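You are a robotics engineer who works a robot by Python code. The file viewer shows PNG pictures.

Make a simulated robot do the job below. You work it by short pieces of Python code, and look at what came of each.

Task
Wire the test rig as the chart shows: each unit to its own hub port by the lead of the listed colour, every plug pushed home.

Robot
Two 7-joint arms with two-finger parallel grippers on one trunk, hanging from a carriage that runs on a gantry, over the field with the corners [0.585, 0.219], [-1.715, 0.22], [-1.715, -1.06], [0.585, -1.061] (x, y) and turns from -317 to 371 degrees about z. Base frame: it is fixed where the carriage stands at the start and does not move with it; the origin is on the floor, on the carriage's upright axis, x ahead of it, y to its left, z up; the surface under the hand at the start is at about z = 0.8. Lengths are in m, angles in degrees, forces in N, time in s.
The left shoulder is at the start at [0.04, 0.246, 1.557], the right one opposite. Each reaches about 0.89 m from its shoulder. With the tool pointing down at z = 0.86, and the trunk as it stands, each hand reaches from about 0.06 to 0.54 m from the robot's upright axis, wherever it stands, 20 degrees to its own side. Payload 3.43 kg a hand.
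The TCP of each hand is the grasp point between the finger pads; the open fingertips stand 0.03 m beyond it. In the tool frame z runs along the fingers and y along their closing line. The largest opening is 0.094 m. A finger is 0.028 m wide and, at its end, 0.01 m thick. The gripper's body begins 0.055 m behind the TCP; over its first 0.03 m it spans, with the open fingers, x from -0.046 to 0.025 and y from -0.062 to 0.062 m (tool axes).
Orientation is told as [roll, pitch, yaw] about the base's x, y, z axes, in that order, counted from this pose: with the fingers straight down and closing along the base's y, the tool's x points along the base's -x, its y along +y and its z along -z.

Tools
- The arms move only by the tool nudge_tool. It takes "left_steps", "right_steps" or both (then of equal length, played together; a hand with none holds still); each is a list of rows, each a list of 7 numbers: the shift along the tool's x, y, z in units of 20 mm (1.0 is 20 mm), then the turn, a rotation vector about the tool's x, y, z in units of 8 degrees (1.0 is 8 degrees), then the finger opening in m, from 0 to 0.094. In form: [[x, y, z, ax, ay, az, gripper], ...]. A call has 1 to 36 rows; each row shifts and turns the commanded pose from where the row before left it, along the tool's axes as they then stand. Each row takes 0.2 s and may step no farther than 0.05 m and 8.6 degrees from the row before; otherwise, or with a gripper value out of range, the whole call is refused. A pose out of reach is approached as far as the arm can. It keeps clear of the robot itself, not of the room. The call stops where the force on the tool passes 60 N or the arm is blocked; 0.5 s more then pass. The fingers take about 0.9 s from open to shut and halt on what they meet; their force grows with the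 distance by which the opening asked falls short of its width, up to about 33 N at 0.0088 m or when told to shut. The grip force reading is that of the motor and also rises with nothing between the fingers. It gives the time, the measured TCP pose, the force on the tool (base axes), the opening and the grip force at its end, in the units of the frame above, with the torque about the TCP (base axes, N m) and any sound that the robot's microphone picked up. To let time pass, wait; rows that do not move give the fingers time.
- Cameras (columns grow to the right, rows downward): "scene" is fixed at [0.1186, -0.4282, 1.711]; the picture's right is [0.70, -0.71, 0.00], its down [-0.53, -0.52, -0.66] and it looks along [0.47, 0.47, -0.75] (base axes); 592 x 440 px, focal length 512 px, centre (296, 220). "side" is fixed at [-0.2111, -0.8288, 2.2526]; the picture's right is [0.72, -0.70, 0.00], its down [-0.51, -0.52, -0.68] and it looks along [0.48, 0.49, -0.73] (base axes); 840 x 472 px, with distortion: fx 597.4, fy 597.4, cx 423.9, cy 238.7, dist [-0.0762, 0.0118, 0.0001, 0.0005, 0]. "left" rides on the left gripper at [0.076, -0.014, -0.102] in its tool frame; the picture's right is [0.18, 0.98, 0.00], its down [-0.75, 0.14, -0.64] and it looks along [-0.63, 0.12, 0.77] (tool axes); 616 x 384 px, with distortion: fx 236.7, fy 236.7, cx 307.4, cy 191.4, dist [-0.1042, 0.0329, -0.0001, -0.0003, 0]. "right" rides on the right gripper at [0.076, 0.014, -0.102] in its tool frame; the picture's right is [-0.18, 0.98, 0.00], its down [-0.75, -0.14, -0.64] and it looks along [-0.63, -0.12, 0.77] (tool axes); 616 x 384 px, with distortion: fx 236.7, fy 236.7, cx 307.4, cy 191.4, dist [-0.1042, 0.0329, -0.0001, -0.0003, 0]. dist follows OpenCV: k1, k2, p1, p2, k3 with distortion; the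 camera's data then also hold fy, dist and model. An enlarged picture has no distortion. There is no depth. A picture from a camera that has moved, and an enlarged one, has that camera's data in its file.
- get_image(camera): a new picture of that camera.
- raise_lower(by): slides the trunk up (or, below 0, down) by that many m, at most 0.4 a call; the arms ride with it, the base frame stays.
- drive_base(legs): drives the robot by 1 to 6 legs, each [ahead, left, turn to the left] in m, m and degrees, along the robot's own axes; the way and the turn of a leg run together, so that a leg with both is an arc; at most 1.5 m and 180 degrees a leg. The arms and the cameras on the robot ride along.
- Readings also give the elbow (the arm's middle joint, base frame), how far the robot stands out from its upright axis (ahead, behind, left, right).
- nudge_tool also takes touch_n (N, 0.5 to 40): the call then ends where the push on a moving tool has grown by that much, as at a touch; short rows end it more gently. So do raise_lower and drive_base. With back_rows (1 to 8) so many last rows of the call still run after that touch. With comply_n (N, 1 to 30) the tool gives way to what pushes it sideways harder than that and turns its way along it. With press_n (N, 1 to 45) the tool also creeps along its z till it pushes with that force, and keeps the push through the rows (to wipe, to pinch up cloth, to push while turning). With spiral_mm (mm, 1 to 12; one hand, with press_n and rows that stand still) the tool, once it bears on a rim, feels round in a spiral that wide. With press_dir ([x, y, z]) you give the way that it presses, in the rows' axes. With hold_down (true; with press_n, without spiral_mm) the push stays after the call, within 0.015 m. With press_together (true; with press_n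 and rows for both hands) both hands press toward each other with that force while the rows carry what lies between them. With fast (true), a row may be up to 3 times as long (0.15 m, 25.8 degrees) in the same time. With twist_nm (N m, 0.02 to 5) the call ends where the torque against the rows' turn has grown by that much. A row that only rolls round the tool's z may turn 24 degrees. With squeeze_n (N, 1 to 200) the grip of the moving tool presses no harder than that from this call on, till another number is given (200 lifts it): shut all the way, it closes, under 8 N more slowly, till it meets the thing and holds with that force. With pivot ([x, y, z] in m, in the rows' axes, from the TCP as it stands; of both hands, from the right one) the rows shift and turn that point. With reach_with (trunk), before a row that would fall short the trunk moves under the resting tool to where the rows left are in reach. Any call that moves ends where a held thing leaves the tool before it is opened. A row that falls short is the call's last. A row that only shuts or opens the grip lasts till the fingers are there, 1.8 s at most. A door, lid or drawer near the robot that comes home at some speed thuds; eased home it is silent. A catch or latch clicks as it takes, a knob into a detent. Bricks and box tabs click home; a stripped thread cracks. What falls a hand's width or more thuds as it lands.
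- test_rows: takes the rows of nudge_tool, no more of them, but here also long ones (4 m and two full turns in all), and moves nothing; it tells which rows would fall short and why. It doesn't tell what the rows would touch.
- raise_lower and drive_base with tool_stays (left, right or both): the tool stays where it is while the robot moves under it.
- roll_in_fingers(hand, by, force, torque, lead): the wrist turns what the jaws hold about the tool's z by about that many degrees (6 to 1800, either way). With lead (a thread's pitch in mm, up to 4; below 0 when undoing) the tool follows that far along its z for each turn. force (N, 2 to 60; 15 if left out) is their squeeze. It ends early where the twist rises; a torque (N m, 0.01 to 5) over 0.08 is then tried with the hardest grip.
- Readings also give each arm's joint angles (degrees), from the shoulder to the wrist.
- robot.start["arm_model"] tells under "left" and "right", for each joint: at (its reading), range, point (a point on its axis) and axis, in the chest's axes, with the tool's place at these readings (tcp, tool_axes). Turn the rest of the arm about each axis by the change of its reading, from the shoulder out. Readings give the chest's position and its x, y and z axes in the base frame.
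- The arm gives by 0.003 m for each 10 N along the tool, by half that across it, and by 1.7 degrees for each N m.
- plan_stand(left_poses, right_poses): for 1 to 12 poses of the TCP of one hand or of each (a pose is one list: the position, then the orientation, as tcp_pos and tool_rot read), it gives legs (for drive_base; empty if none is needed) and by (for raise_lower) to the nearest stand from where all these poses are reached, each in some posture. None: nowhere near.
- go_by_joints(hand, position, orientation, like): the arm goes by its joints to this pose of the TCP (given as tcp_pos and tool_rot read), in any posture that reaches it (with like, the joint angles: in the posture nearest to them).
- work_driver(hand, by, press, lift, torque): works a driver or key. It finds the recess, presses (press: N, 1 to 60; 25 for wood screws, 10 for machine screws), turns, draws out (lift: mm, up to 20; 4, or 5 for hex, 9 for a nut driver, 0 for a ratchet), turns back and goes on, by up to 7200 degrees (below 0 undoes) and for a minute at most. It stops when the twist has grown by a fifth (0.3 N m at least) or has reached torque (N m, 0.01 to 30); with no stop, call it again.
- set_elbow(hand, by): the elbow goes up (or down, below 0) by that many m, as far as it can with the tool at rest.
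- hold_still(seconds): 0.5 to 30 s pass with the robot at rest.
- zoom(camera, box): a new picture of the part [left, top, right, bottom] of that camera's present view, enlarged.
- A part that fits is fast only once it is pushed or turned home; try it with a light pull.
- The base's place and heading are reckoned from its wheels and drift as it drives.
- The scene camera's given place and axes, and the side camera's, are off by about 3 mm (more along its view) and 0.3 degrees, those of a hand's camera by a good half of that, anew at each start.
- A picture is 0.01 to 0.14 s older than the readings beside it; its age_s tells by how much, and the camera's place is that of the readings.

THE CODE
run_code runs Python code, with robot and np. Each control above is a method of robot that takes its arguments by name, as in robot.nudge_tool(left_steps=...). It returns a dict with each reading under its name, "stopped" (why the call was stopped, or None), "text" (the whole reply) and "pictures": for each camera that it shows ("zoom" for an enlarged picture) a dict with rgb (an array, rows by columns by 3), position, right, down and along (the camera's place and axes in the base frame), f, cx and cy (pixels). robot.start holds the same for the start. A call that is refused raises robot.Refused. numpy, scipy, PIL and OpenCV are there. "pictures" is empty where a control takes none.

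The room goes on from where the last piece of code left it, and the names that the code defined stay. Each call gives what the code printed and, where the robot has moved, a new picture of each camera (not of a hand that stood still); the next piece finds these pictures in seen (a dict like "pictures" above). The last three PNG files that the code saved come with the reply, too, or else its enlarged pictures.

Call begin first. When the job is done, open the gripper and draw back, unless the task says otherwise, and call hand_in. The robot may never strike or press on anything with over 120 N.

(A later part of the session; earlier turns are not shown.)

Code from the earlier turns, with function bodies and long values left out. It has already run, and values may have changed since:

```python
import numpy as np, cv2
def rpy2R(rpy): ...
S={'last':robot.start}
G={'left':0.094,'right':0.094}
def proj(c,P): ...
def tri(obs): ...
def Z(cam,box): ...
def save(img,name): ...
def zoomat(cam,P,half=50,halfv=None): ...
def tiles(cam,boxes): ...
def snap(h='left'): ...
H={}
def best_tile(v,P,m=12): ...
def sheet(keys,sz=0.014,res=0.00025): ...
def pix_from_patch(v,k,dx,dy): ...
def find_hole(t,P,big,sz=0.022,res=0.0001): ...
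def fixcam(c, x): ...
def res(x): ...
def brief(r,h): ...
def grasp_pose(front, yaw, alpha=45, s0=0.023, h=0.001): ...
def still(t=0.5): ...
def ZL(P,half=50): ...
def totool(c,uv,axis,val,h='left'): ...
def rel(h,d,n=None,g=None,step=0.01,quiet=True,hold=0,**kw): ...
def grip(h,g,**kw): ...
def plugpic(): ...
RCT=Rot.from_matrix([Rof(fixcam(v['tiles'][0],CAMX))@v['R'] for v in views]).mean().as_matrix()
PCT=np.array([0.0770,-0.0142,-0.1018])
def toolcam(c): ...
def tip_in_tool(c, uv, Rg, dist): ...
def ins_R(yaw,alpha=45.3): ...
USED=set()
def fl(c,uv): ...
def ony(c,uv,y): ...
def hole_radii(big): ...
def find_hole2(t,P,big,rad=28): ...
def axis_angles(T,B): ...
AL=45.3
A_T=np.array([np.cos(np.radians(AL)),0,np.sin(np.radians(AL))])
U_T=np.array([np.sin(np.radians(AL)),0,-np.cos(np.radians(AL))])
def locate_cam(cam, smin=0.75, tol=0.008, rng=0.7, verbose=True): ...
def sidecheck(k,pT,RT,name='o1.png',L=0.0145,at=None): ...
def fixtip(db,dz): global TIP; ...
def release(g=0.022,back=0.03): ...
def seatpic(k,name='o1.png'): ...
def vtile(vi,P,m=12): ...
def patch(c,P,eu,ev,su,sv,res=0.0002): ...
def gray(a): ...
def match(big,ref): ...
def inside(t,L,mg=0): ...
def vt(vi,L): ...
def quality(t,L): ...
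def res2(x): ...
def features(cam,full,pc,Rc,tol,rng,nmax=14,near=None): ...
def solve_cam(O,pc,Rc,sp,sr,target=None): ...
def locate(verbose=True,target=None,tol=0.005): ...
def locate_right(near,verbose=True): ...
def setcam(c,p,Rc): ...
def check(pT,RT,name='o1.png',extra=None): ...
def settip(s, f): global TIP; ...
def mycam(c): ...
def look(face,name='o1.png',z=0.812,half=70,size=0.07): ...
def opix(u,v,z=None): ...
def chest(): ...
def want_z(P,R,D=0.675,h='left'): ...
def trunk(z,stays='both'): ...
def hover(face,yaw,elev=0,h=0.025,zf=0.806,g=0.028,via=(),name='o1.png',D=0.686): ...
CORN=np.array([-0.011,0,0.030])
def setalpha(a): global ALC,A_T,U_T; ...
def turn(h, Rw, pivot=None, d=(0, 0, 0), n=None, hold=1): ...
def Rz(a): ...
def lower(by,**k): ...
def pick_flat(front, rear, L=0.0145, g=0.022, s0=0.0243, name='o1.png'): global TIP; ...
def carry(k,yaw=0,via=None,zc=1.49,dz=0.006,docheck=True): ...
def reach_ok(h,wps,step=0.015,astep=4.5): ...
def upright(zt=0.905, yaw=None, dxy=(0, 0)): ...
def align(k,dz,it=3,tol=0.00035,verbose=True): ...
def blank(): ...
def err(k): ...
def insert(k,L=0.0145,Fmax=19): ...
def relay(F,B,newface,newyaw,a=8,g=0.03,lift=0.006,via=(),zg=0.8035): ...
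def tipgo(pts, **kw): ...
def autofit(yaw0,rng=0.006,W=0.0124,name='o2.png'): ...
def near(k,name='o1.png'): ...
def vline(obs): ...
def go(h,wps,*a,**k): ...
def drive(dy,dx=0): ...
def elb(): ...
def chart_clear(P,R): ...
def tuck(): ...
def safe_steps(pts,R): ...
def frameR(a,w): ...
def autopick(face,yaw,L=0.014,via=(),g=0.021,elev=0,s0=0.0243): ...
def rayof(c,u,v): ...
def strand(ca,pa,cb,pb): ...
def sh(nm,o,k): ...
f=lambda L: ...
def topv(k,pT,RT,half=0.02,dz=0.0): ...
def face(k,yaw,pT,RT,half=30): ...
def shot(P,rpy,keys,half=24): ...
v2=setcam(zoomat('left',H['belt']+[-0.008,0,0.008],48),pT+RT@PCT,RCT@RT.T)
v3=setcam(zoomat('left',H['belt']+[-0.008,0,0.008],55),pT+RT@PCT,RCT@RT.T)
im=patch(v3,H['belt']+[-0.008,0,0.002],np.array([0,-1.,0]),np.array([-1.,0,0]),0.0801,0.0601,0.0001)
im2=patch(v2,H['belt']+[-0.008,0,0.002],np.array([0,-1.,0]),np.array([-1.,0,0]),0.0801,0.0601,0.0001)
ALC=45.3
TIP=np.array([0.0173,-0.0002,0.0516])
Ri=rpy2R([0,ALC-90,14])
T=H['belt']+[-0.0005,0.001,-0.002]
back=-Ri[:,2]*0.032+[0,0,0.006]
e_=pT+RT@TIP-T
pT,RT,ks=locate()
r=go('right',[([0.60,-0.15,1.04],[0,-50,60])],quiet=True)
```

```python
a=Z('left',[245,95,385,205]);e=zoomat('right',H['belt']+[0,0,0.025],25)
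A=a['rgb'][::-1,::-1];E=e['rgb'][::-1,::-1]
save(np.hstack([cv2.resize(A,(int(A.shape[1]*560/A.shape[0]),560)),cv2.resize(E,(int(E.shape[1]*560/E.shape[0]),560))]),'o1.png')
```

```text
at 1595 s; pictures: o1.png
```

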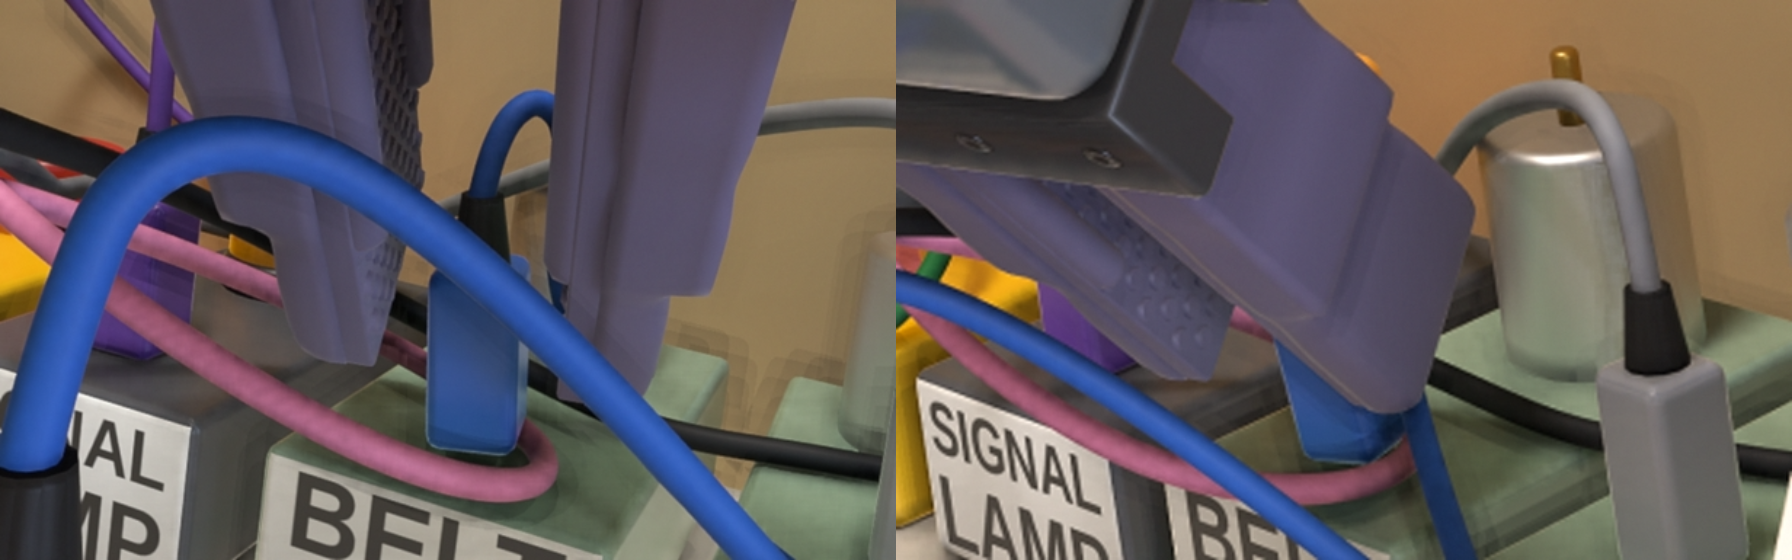

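```python
r=grip('left',0.0);still();brief(S['last'],'left')
pT,RT,ks=locate(False);z0=(pT+RT@TIP-H['belt']);print('start',z0*1000,ks)
if 0.0095<S['last']['left_finger_gap']<0.0125:
    for i in range(8):
        r=rel('left',[0,0,0.0012],n=1,hold=3)
        pT,RT,ks=locate(False);e_=pT+RT@TIP-H['belt'];print(((e_-z0)*1000).round(1),r['left_wrist_force'],len(ks))
        if (e_-z0)[2]>0.0026: break
    F=np.array(S['last']['left_wrist_force'])
    r=rel('left',[F[0]*0.00015,F[1]*0.00015,F[2]*0.00028],n=2,hold=3);pT,RT,ks=locate(False);print(((pT+RT@TIP-H['belt']-z0)*1000).round(1),r['left_wrist_force'])
a=Z('left',[275,85,350,140]);e=zoomat('right',H['belt']+[0,0,0.012],18)
A=a['rgb'][::-1,::-1];E=e['rgb'][::-1,::-1]
save(np.hstack([cv2.resize(A,(int(A.shape[1]*440/A.shape[0]),440)),cv2.resize(E,(int(E.shape[1]*440/E.shape[0]),440))]),'o1.png')
```

```text
left t 1595.7 pos [0.8253, 0.1489, 0.8796] rot [0.0, -44.9, 14.0] F [0.0, -0.6, 2.2] M [-0.06, -0.07, -0.05] gap 0.0107 gf 32.7 stop None
left t 1596.2 pos [0.8253, 0.1489, 0.8796] rot [-0.1, -44.9, 14.1] F [1.4, -1.2, 2.7] M [-0.08, -0.12, -0.03] gap 0.0107 gf 32.7 stop None
  marks ['Lbelt', 'Lpower'] res 0.1 shift [-1.8 -0.   1.1]
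start [ 0.6981  0.9299 -1.3483] ['Lbelt', 'Lpower']
  marks ['Lbelt', 'Lpower'] res 0.1 shift [-1.8  0.   1.1]
[-0.  0.  0.] [2.2, -1.1, 0.9] 2
  marks ['Lbelt', 'Lpower'] res 0.3 shift [-2.3 -0.4  0.1]
[-0.1  0.   0.4] [1.6, -3.0, -1.8] 2
  marks ['Lbelt', 'Lpower'] res 0.4 shift [-1.9 -0.3  0. ]
[-0.2  0.1  1.4] [2.0, -1.7, -3.2] 2
  marks ['Lbelt', 'Lpower'] res 0.3 shift [-1.9 -0.3  0. ]
[-0.2  0.1  1.5] [3.7, -0.9, -5.2] 2
  marks ['Lbelt', 'Lpower'] res 0.2 shift [-2.2 -0.3  0. ]
[-0.3  0.1  1.7] [3.8, -1.4, -8.4] 2
  marks ['Lbelt', 'Ltray'] res 0.2 shift [-1.2 -0.1  1. ]
[-0.5  0.1  4.8] [2.1, -0.5, -3.4] 2
  marks ['Lbelt', 'Ltray'] res 0.2 shift [-1.9 -0.   1.2]
[-0.5  0.1  4.9] [-2.0, -1.2, 1.2]
at 1603 s; pictures: scene, left, side, o1.png
```

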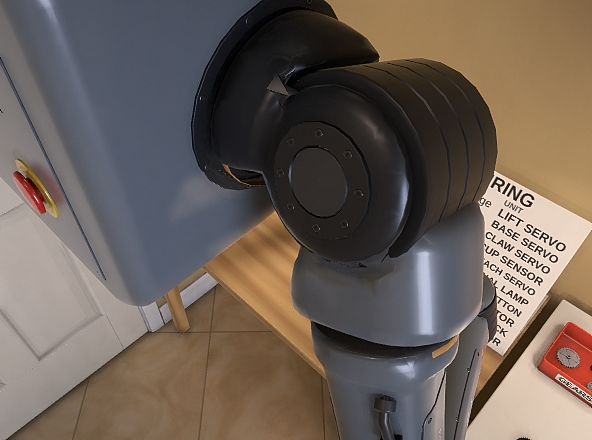

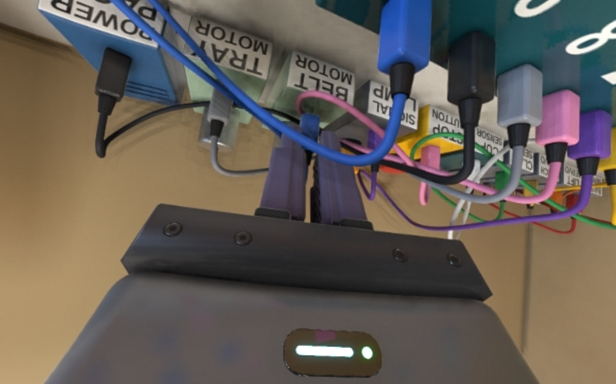

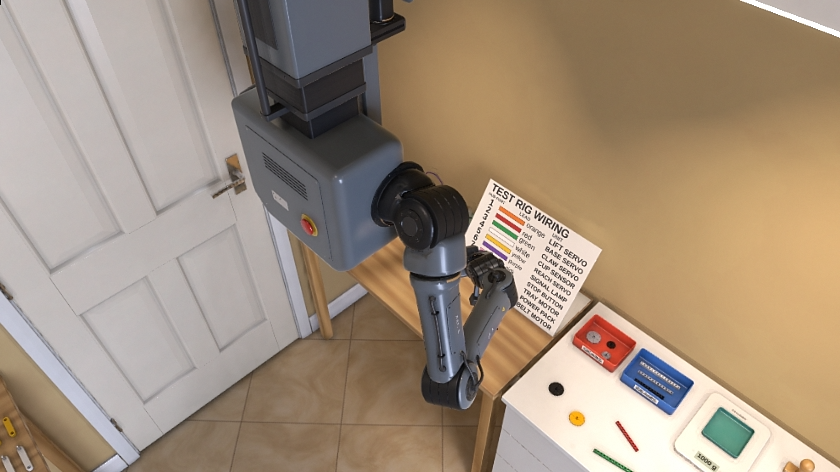

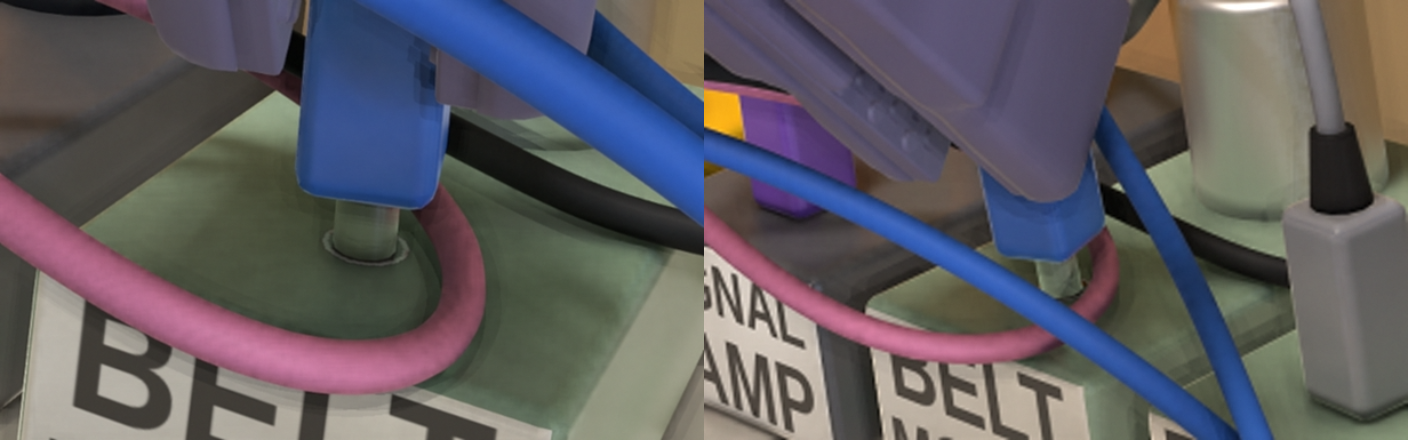

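```python
r=rel('left',[0,0,0.011],step=0.002,hold=2,touch_n=12);brief(r,'left')
TIP=TIP+A_T*0.0075
still();pT,RT,ks=locate();print((pT+RT@TIP-H['belt'])*1000)
check(pT,RT,extra=zoomat('right',H['belt']+[-0.02,0,0.02],45)['rgb'][::-1,::-1])
```

```text
left t 1604.5 pos [0.8226, 0.1506, 0.8953] rot [0.2, -44.6, 14.1] F [0.4, -0.2, 0.3] M [0.0, -0.06, 0.0] gap 0.0107 gf 32.8 stop None
   >> heard: pop
  marks [] res -1.0 shift [-1.8 -0.3  0.8]
[-0.0845  2.2007  6.9563]
  right marks 10 res 0.7 [-3.1 -3.  -0.9]
at 1605 s; pictures: scene, left, side, o1.png
```

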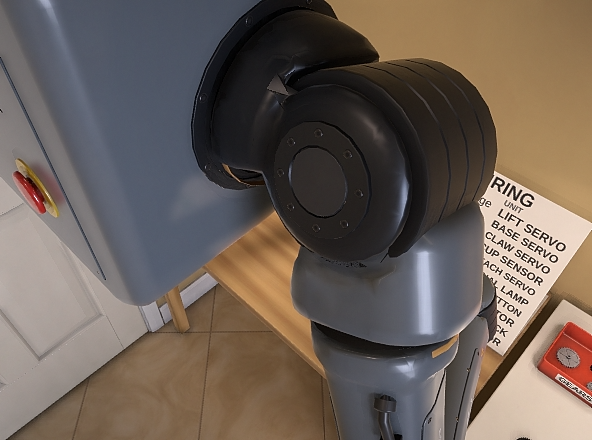

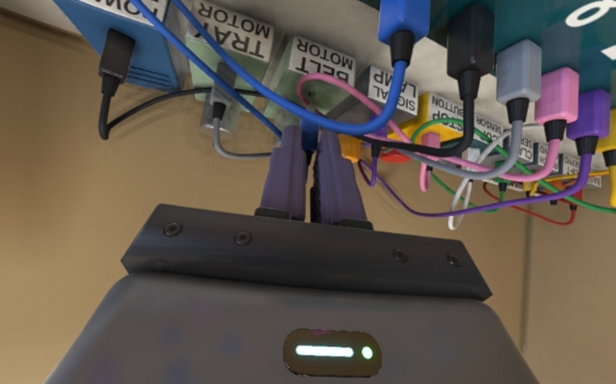

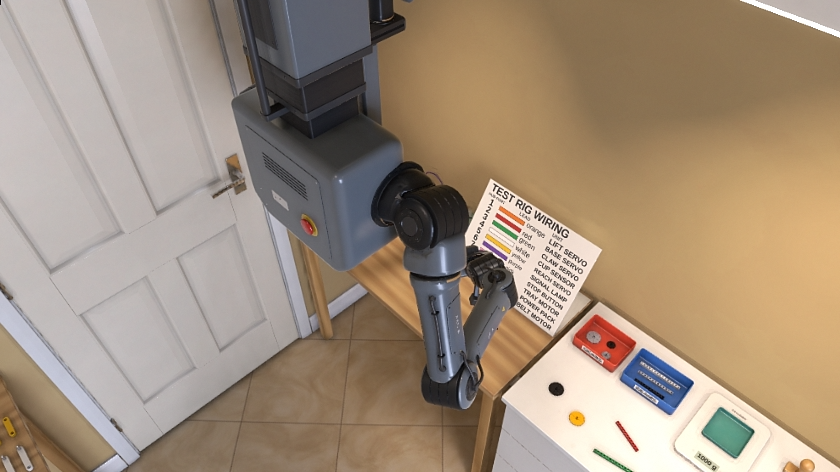

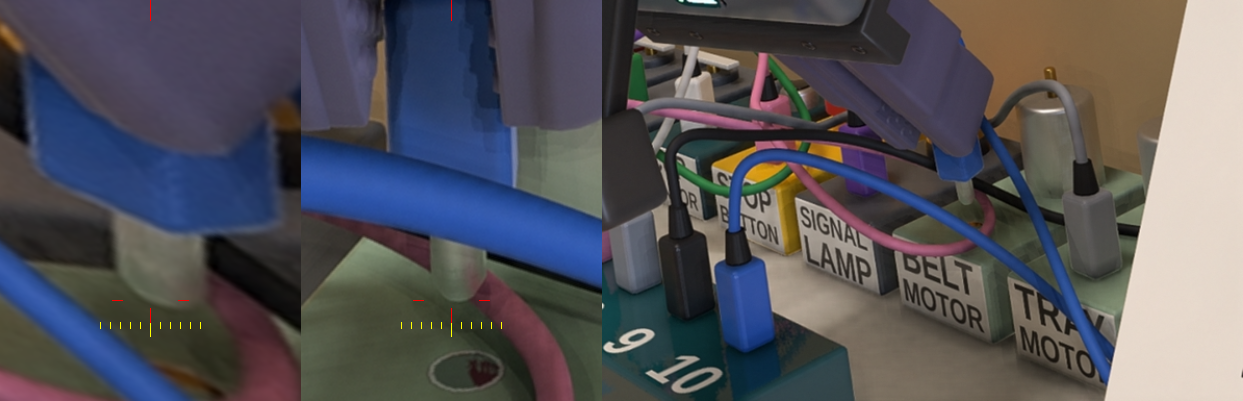

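```python
settip((166,304),(459,301))
r=tipgo([(H['belt']+[-0.0245,0.003,0.009],14),(H['belt']+[-0.0245,0.003,-0.003],14)],step=0.004,touch_n=3);still()
near('belt','o2.png')
if not r['stopped']:
    r=rel('left',[-0.027,0,0],step=0.003,touch_n=3,hold=3);brief(r,'left')
    near('belt')
```

```text
tip change [ 0.7 -0.6 -0.1] miss 0.44 TIP [ 0.0223 -0.001   0.0574]
left t 1607.7 pos [0.7992, 0.1504, 0.8849] rot [0.1, -44.8, 13.6] F [-0.7, 0.4, 0.2] M [-0.01, 0.03, 0.0] gap 0.0107 gf 33.4 stop None
left t 1610.8 pos [0.7731, 0.1499, 0.8846] rot [0.1, -44.8, 13.5] F [0.2, -0.4, 0.5] M [0.03, 0.05, 0.04] gap 0.0107 gf 32.7 stop None
at 1611 s; pictures: scene, left, side, o2.png, o1.png
```

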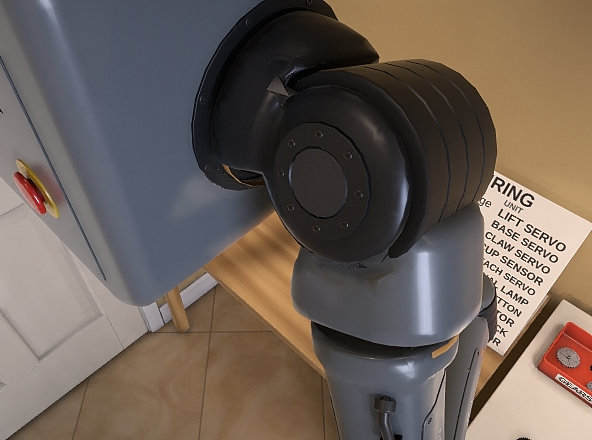

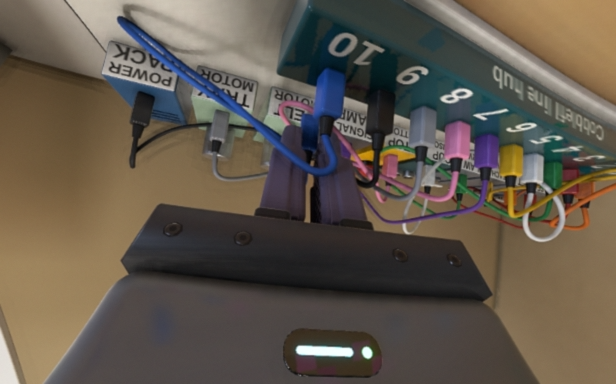

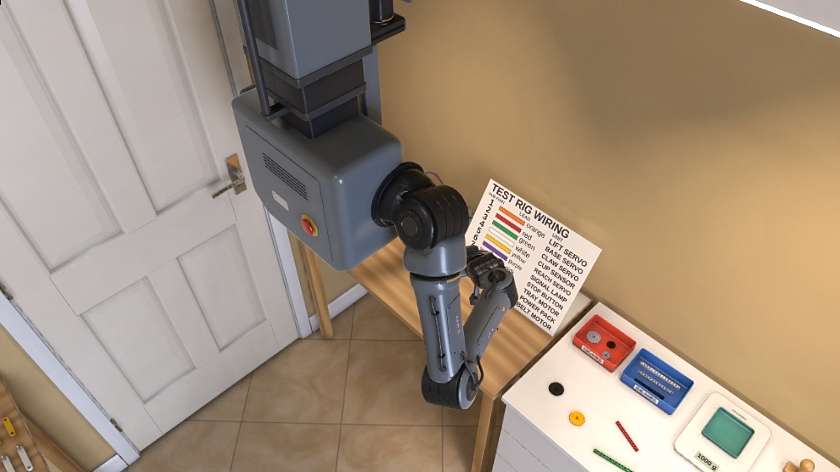

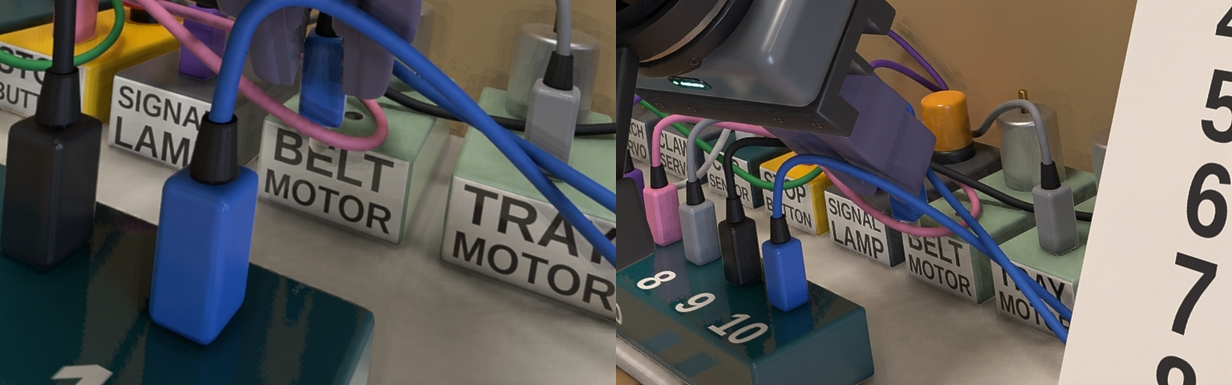

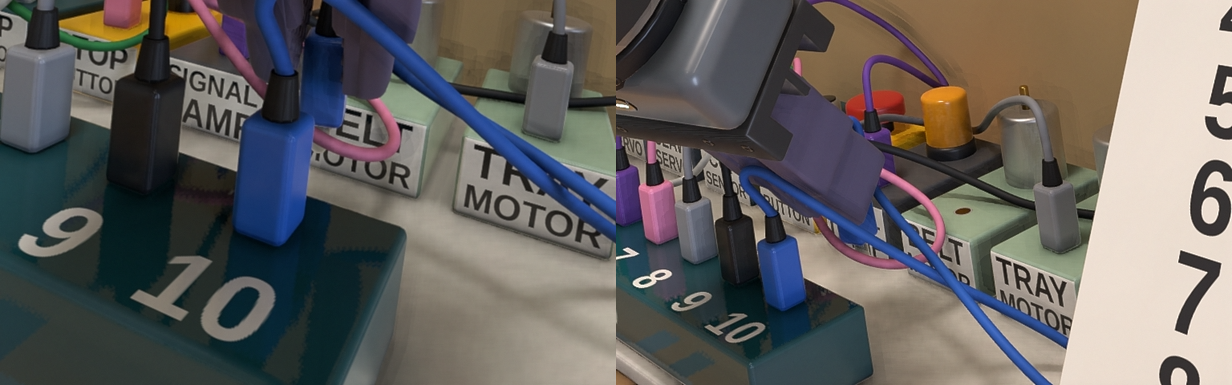

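```python
r=rel('left',[0.002,0,0.032],step=0.003,touch_n=3,hold=3);brief(r,'left')
near('belt','o2.png')
r=tipgo([(H['belt']+[-0.005,0.0,0.032],14)],step=0.005,touch_n=3);still()
near('belt')
```

```text
left t 1613.8 pos [0.7745, 0.1526, 0.9167] rot [0.2, -44.8, 13.5] F [0.6, 0.4, 0.5] M [-0.03, -0.02, -0.03] gap 0.0107 gf 32.8 stop None
left t 1616.1 pos [0.8169, 0.1461, 0.9196] rot [0.0, -44.7, 14.1] F [0.1, -0.6, -0.6] M [-0.02, 0.01, -0.04] gap 0.0107 gf 32.7 stop None
at 1617 s; pictures: scene, left, side, o2.png, o1.png
```

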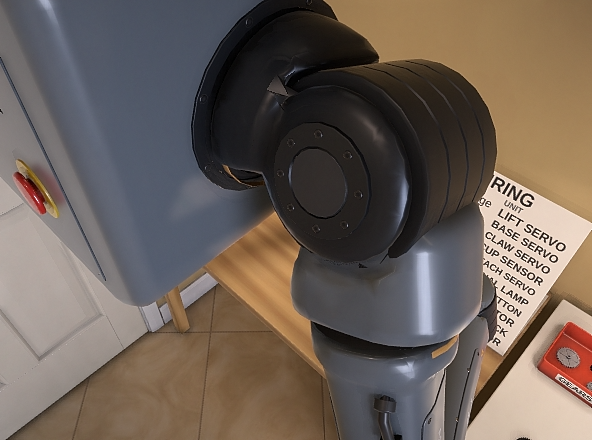

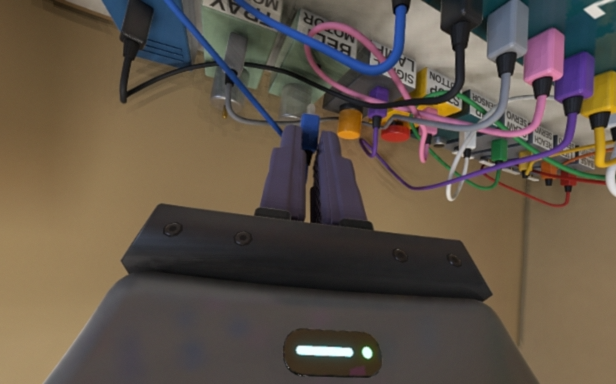

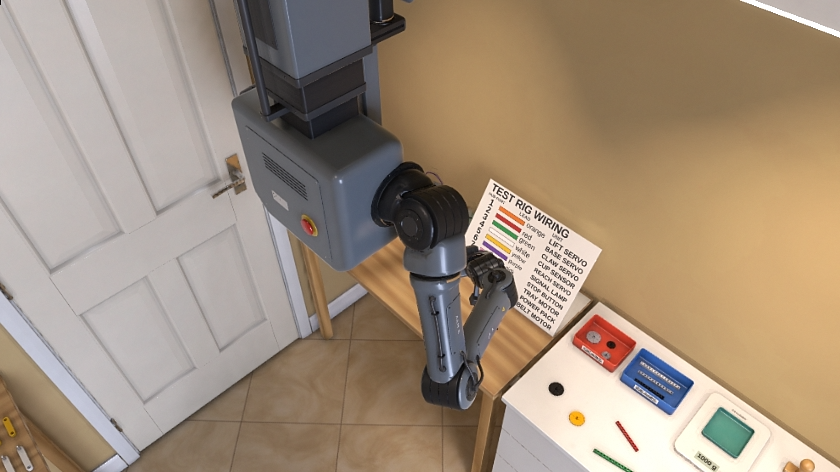

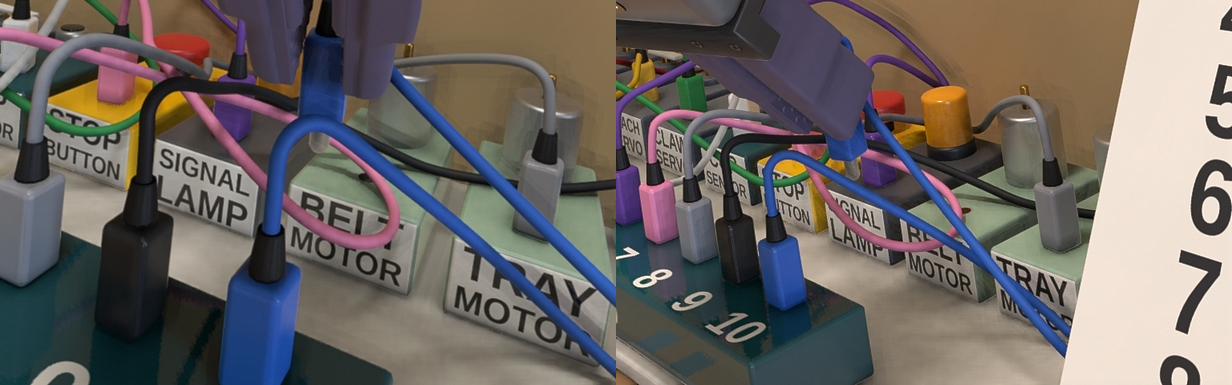

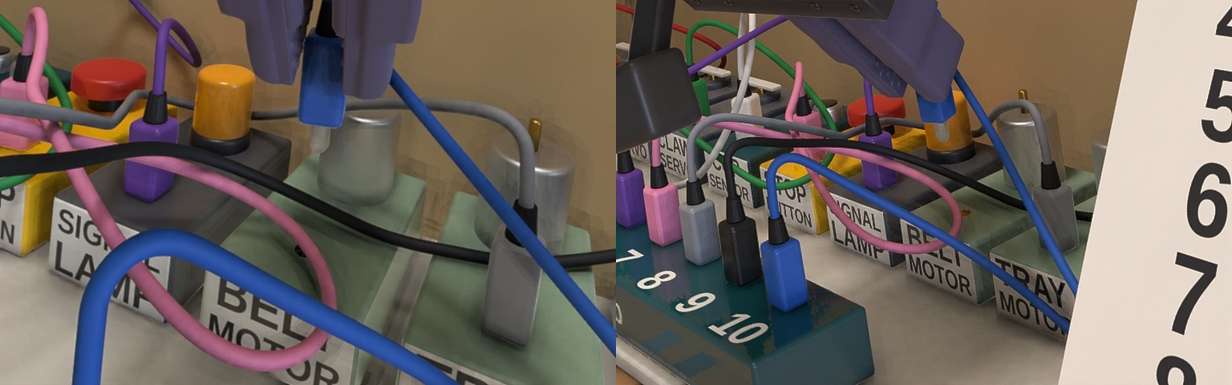

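```python
USED.discard('belt')
r=tipgo([(H['belt']+[0.004,0.0,0.022],-12)],step=0.005,touch_n=3);still()
pT,RT,ks=locate();v3=setcam(zoomat('left',H['belt']+[-0.008,0.005,0.008],50),pT+RT@PCT,RCT@RT.T)
pn,Rn=locate_right(H['belt']);v2=setcam(zoomat('right',H['belt']+[-0.008,0.005,0.008],22),pn,Rn)
for v in (v3,v2): print(615-proj(v,H['belt'])[0],384-proj(v,H['belt'])[1],v['position'])
save(np.hstack([v3['rgb'][::-1,::-1],v2['rgb'][::-1,::-1]]),'o1.png')
```

```text
left t 1618.5 pos [0.8277, 0.1604, 0.9091] rot [0.0, -44.5, -11.8] F [0.4, 0.6, -0.5] M [-0.02, 0.0, 0.01] gap 0.0107 gf 32.6 stop None
  marks ['Lbelt', 'Ltray'] res 0.0 shift [-1.  -0.5  1.6]
  right marks 9 res 0.5 [-3.4 -3.  -1.3]
345.52537636265345 211.4667036787298 [0.6993 0.1704 0.9298]
369.6510734819315 216.90475654629768 [ 0.5212 -0.2548  1.0449]
at 1619 s; pictures: scene, left, side, o1.png
```

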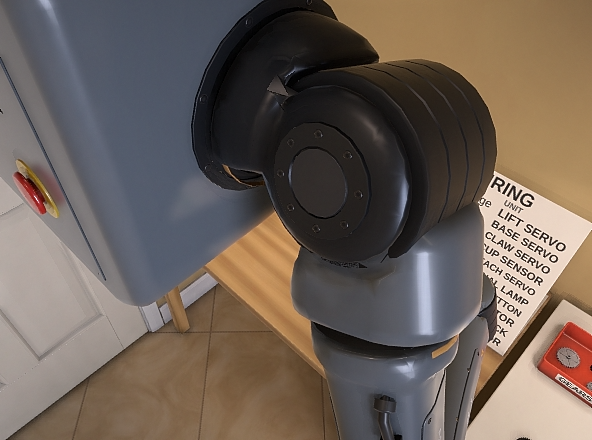

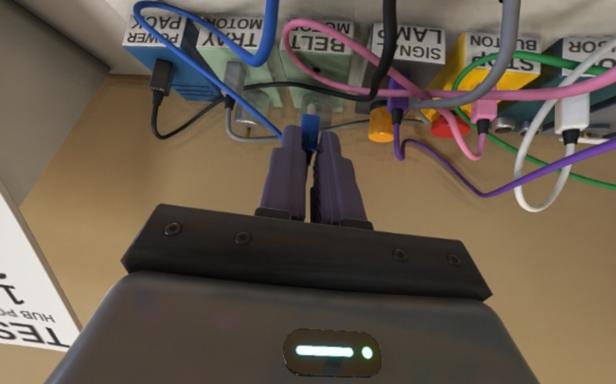

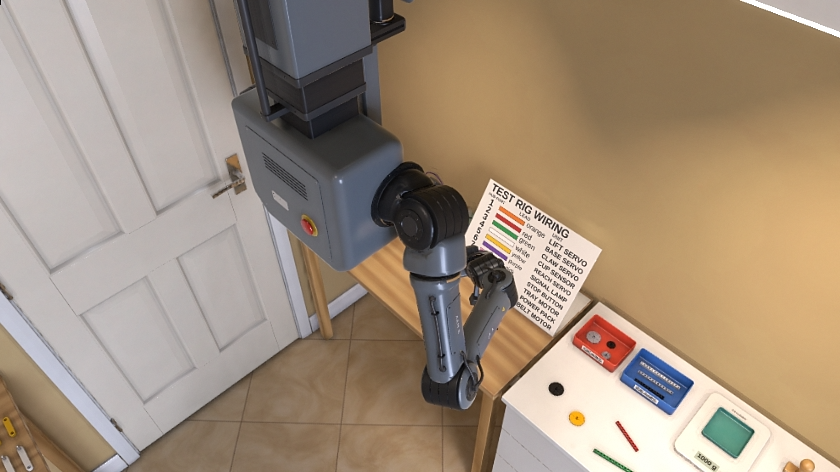

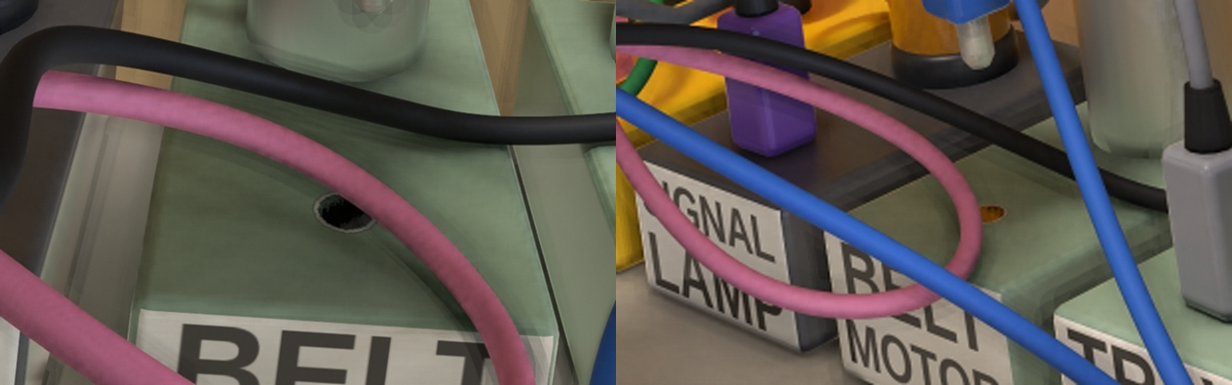

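```python
sh('pink',strand(v3,[(60,88),(140,103),(210,120),(280,146),(340,180),(390,213),(440,257),(485,307),(515,370)],v2,f([(690,57),(760,76),(830,101),(890,130),(935,160),(962,195),(970,235),(958,270),(925,293),(870,305)])),'belt')
sh('black',strand(v3,[(130,48),(220,68),(300,90),(380,110),(460,125),(560,130)],v2,f([(690,38),(770,52),(850,78),(930,110),(1000,138),(1060,163),(1120,190),(1160,200)])),'belt')
```

```text
pink [([-17.0, 33.0, 22.0], np.float64(0.0)), ([-8.0, 25.0, 16.0], np.float64(0.0)), ([-5.0, 17.0, 13.0], np.float64(0.0)), ([-3.0, 9.0, 10.0], np.float64(0.0)), ([-4.0, 2.0, 7.0], np.float64(0.0)), ([-7.0, -4.0, 5.0], np.float64(0.0)), ([-11.0, -10.0, 3.0], np.float64(0.0)), ([-17.0, -14.0, 2.0], np.float64(0.1)), ([-25.0, -16.0, 2.0], np.float64(0.0))]
black [([-17.0, 26.0, 27.0], np.float64(0.0)), ([-4.0, 17.0, 19.0], np.float64(0.0)), ([6.0, 7.0, 11.0], np.float64(0.0)), ([14.0, -4.0, 5.0], np.float64(0.0)), ([21.0, -16.0, -0.0], np.float64(0.0)), ([5.0, -26.0, 9.0], np.float64(0.0))]
at 1619 s; pictures: none, as the robot has not moved
```

```python
r=tipgo([(H['belt']+[0.003,-0.006,0.02],-12),(H['belt']+[0.003,-0.006,0.004],-12)],step=0.004,touch_n=3);still()
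pT,RT,ks=locate();e_=pT+RT@TIP-H['belt'];print(e_*1000)
r=rel('left',np.array([0.0,0.002,0.0022])-e_,step=0.003,touch_n=3,hold=1)
r=rel('left',[-0.024,0.002,0],step=0.003,touch_n=3,hold=1)
r=rel('left',[-0.016,0.0,-0.004],step=0.003,touch_n=3,hold=5);brief(r,'left')
near('belt','o2.png')
r=rel('left',[0.014,0.0,0.0055],step=0.002,touch_n=3,hold=1)
r=rel('left',[0.026,-0.004,0.0],step=0.002,touch_n=3,hold=3);brief(r,'left')
pT,RT,ks=locate(target='belt');print((pT+RT@TIP-H['belt'])*1000)
v3=setcam(zoomat('left',H['belt']+[-0.008,0.005,0.008],50),pT+RT@PCT,RCT@RT.T)
pn,Rn=locate_right(H['belt']);v2=setcam(zoomat('right',H['belt']+[-0.008,0.005,0.008],22),pn,Rn)
for v in (v3,v2): print(615-proj(v,H['belt'])[0],384-proj(v,H['belt'])[1])
save(np.hstack([v3['rgb'][::-1,::-1],v2['rgb'][::-1,::-1]]),'o1.png')
```

```text
left t 1620.9 pos [0.8251, 0.1536, 0.8931] rot [0.0, -44.6, -12.1] F [0.0, 0.1, -0.9] M [0.02, -0.02, 0.0] gap 0.0107 gf 32.9 stop None
  marks ['belt', 'Ltray', 'Lpower'] res 0.2 shift [-1.1 -1.7  1.7]
[ 2.2323 -7.911   6.1927]
left t 1627.3 pos [0.7849, 0.1655, 0.8855] rot [0.0, -44.6, -12.1] F [-0.3, 0.7, 0.7] M [-0.04, 0.0, 0.0] gap 0.0107 gf 33.0 stop None
left t 1633.1 pos [0.8231, 0.1601, 0.8918] rot [0.0, -44.6, -12.1] F [-0.2, -0.7, 0.1] M [-0.03, 0.02, 0.0] gap 0.0107 gf 33.3 stop None
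  marks ['belt', 'Lbelt', 'Ltray', 'Lpower'] res 0.2 shift [-1.3 -0.5  1. ]
[0.0917 0.365  4.3717]
  right marks 10 res 0.4 [-3.  -3.1 -0.6]
333.8740779433223 219.34250547285149
369.1330271565994 215.44764857067207
at 1633 s; pictures: scene, left, side, o2.png, o1.png
```

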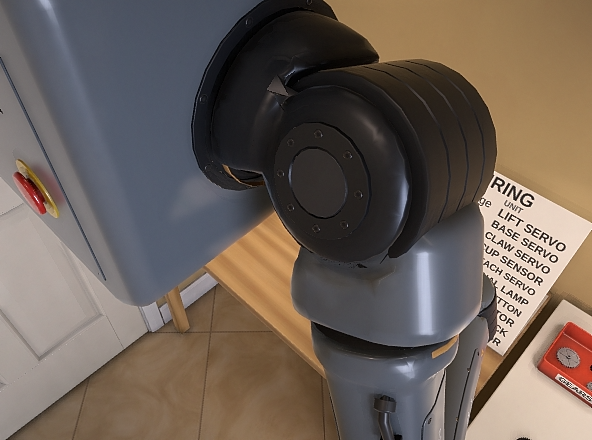

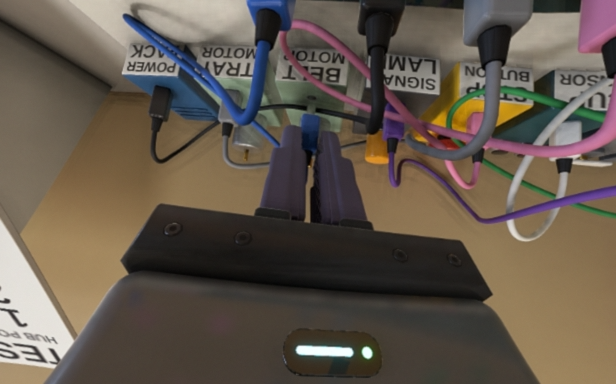

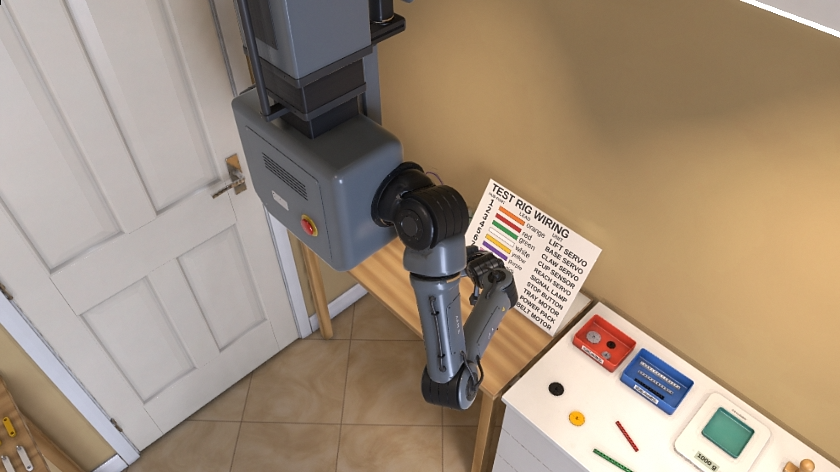

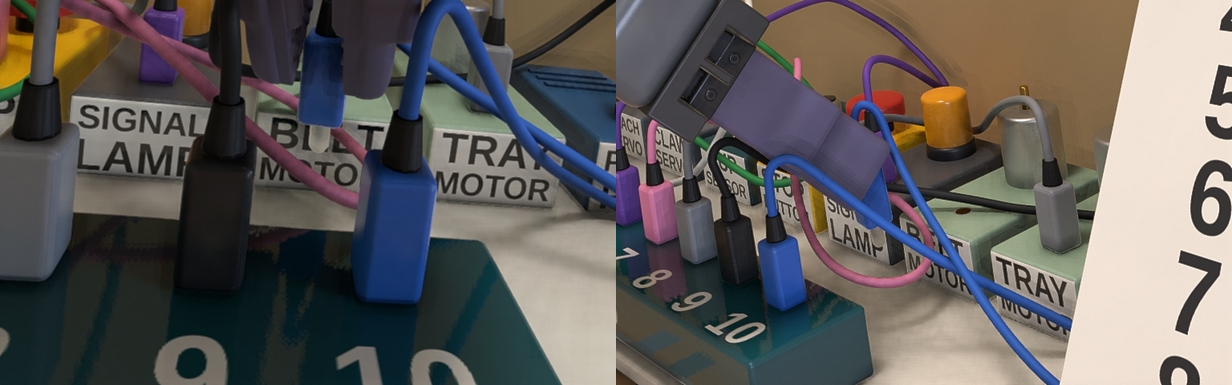

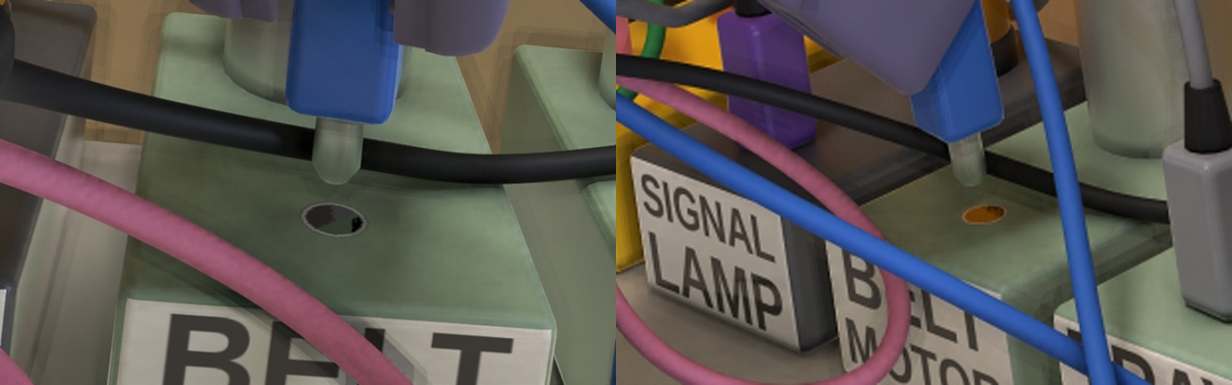

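```python
sh('black',strand(v3,[(60,92),(150,112),(230,130),(300,142),(380,158),(450,166),(530,168),(600,163)],v2,f([(630,67),(700,77),(770,97),(840,118),(900,138),(950,154),(1000,170),(1060,190),(1110,202),(1160,210)])),'belt')
sh('pink',strand(v3,[(10,160),(100,198),(190,243),(280,300),(360,365)],v2,f([(660,92),(730,130),(790,170),(850,212),(885,255),(897,300),(885,345)])),'belt')
c,im=topv('belt',pT,RT,0.025);save(im,'o1.png')
```

```text
black [([-22.0, 30.0, 22.0], np.float64(0.0)), ([-13.0, 22.0, 17.0], np.float64(0.0)), ([-6.0, 13.0, 12.0], np.float64(0.0)), ([-1.0, 5.0, 9.0], np.float64(0.0)), ([6.0, -5.0, 5.0], np.float64(0.0)), ([20.0, -17.0, -2.0], np.float64(0.0)), ([7.0, -24.0, 5.0], np.float64(0.3)), ([7.0, -32.0, 6.0], np.float64(0.0))]
pink [([-26.0, 34.0, 17.0], np.float64(0.0)), ([-23.0, 25.0, 12.0], np.float64(0.0)), ([-19.0, 16.0, 7.0], np.float64(0.0)), ([-18.0, 7.0, 1.0], np.float64(0.0)), ([-22.0, -2.0, -3.0], np.float64(0.0))]
at 1633 s; pictures: o1.png
```

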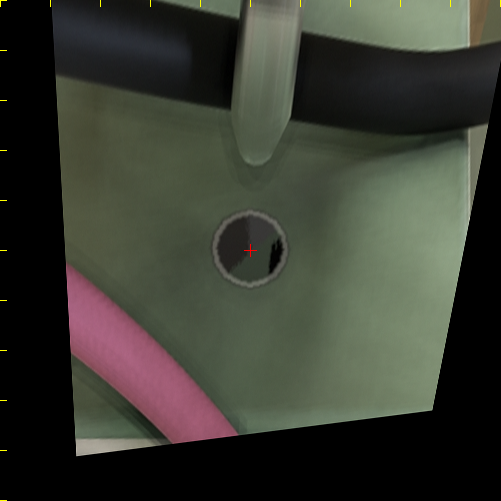

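```python
e_=pT+RT@TIP-H['belt']
r=rel('left',np.array([-0.002,0.002,0.0016])-e_,step=0.002,touch_n=3,hold=2)
pT,RT,ks=locate(False);e_=pT+RT@TIP-H['belt'];print(e_*1000)
r=rel('left',np.array([0.018,0.002,0.0016])-e_,step=0.002,touch_n=2.5,hold=5);brief(r,'left')
pT,RT,ks=locate(False);e_=pT+RT@TIP-H['belt'];print(e_*1000)
near('belt','o2.png')
r=rel('left',np.array([0.0,0.0,0.004])-e_,step=0.002,touch_n=3,hold=3);brief(r,'left')
pT,RT,ks=locate(target='belt');print((pT+RT@TIP-H['belt'])*1000)
v3=setcam(zoomat('left',H['belt']+[-0.008,0.005,0.008],50),pT+RT@PCT,RCT@RT.T)
pn,Rn=locate_right(H['belt']);v2=setcam(zoomat('right',H['belt']+[-0.008,0.005,0.008],22),pn,Rn)
save(np.hstack([v3['rgb'][::-1,::-1],v2['rgb'][::-1,::-1]]),'o1.png')
```

```text
marks ['Lbelt', 'Lpower'] res 0.0 shift [-1.6 -0.8  0.8]
[-1.9111  2.3637  1.5706]
left t 1637.3 pos [0.841, 0.1633, 0.8892] rot [0.0, -44.6, -12.1] F [0.3, -0.5, 0.3] M [-0.02, 0.01, 0.01] gap 0.0107 gf 33.3 stop None
[17.8436  2.0542  0.8662]
left t 1640.3 pos [0.8249, 0.1607, 0.8918] rot [0.0, -44.6, -12.1] F [-0.1, 0.6, -0.2] M [-0.02, 0.0, -0.02] gap 0.0107 gf 33.2 stop None
  marks ['belt', 'Lbelt', 'Ltray', 'Lpower'] res 0.5 shift [-1.8 -1.1  1.3]
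[ 0.5994 -0.5218  3.5625]
  right marks 10 res 0.6 [-3.1 -3.1 -0.7]
at 1640 s; pictures: scene, side, o2.png, o1.png
```

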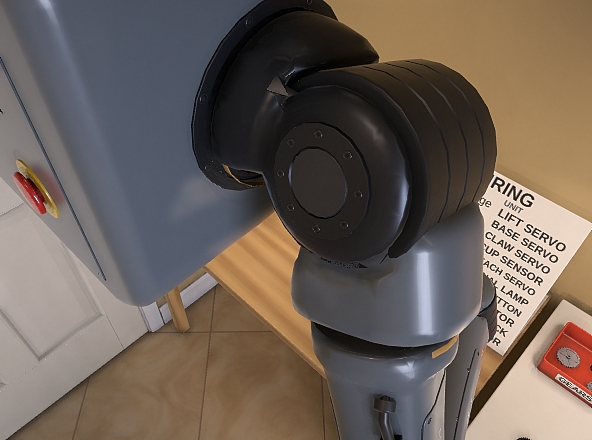

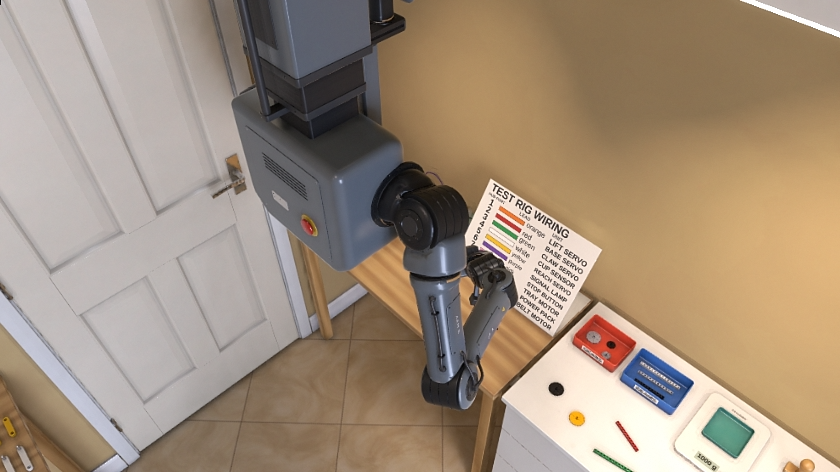

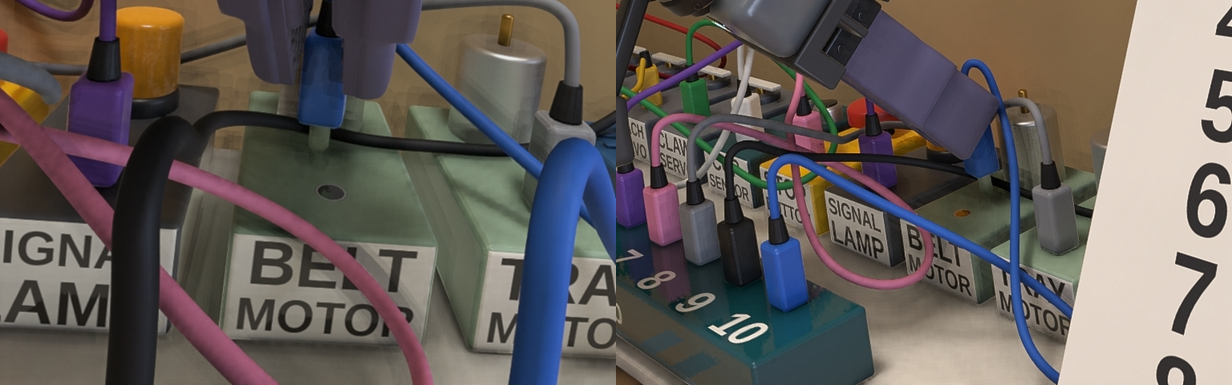

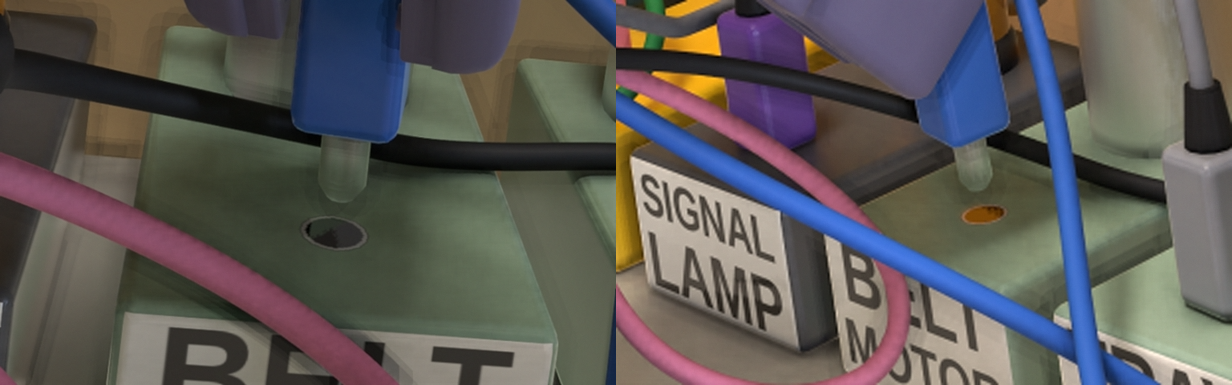

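```python
sh('black',strand(v3,[(60,78),(150,97),(230,112),(285,123),(350,136),(410,150),(470,155),(540,156),(600,156)],v2,f([(630,58),(700,65),(770,77),(840,92),(905,108),(960,125),(1010,143),(1060,163),(1110,180),(1160,190)])),'belt')
c,im=topv('belt',pT,RT,0.03);save(im,'o2.png')
check(pT,RT)
```

```text
black [([-15.0, 31.0, 21.0], np.float64(0.0)), ([1.0, 22.0, 14.0], np.float64(0.0)), ([8.0, 13.0, 10.0], np.float64(0.0)), ([10.0, 6.0, 8.0], np.float64(0.0)), ([12.0, -2.0, 6.0], np.float64(0.0)), ([17.0, -10.0, 3.0], np.float64(0.0)), ([22.0, -19.0, 1.0], np.float64(0.2)), ([15.0, -26.0, 4.0], np.float64(0.5)), ([10.0, -32.0, 7.0], np.float64(0.7))]
  right marks 10 res 0.6 [-3.  -3.1 -0.6]
at 1640 s; pictures: o2.png, o1.png
```

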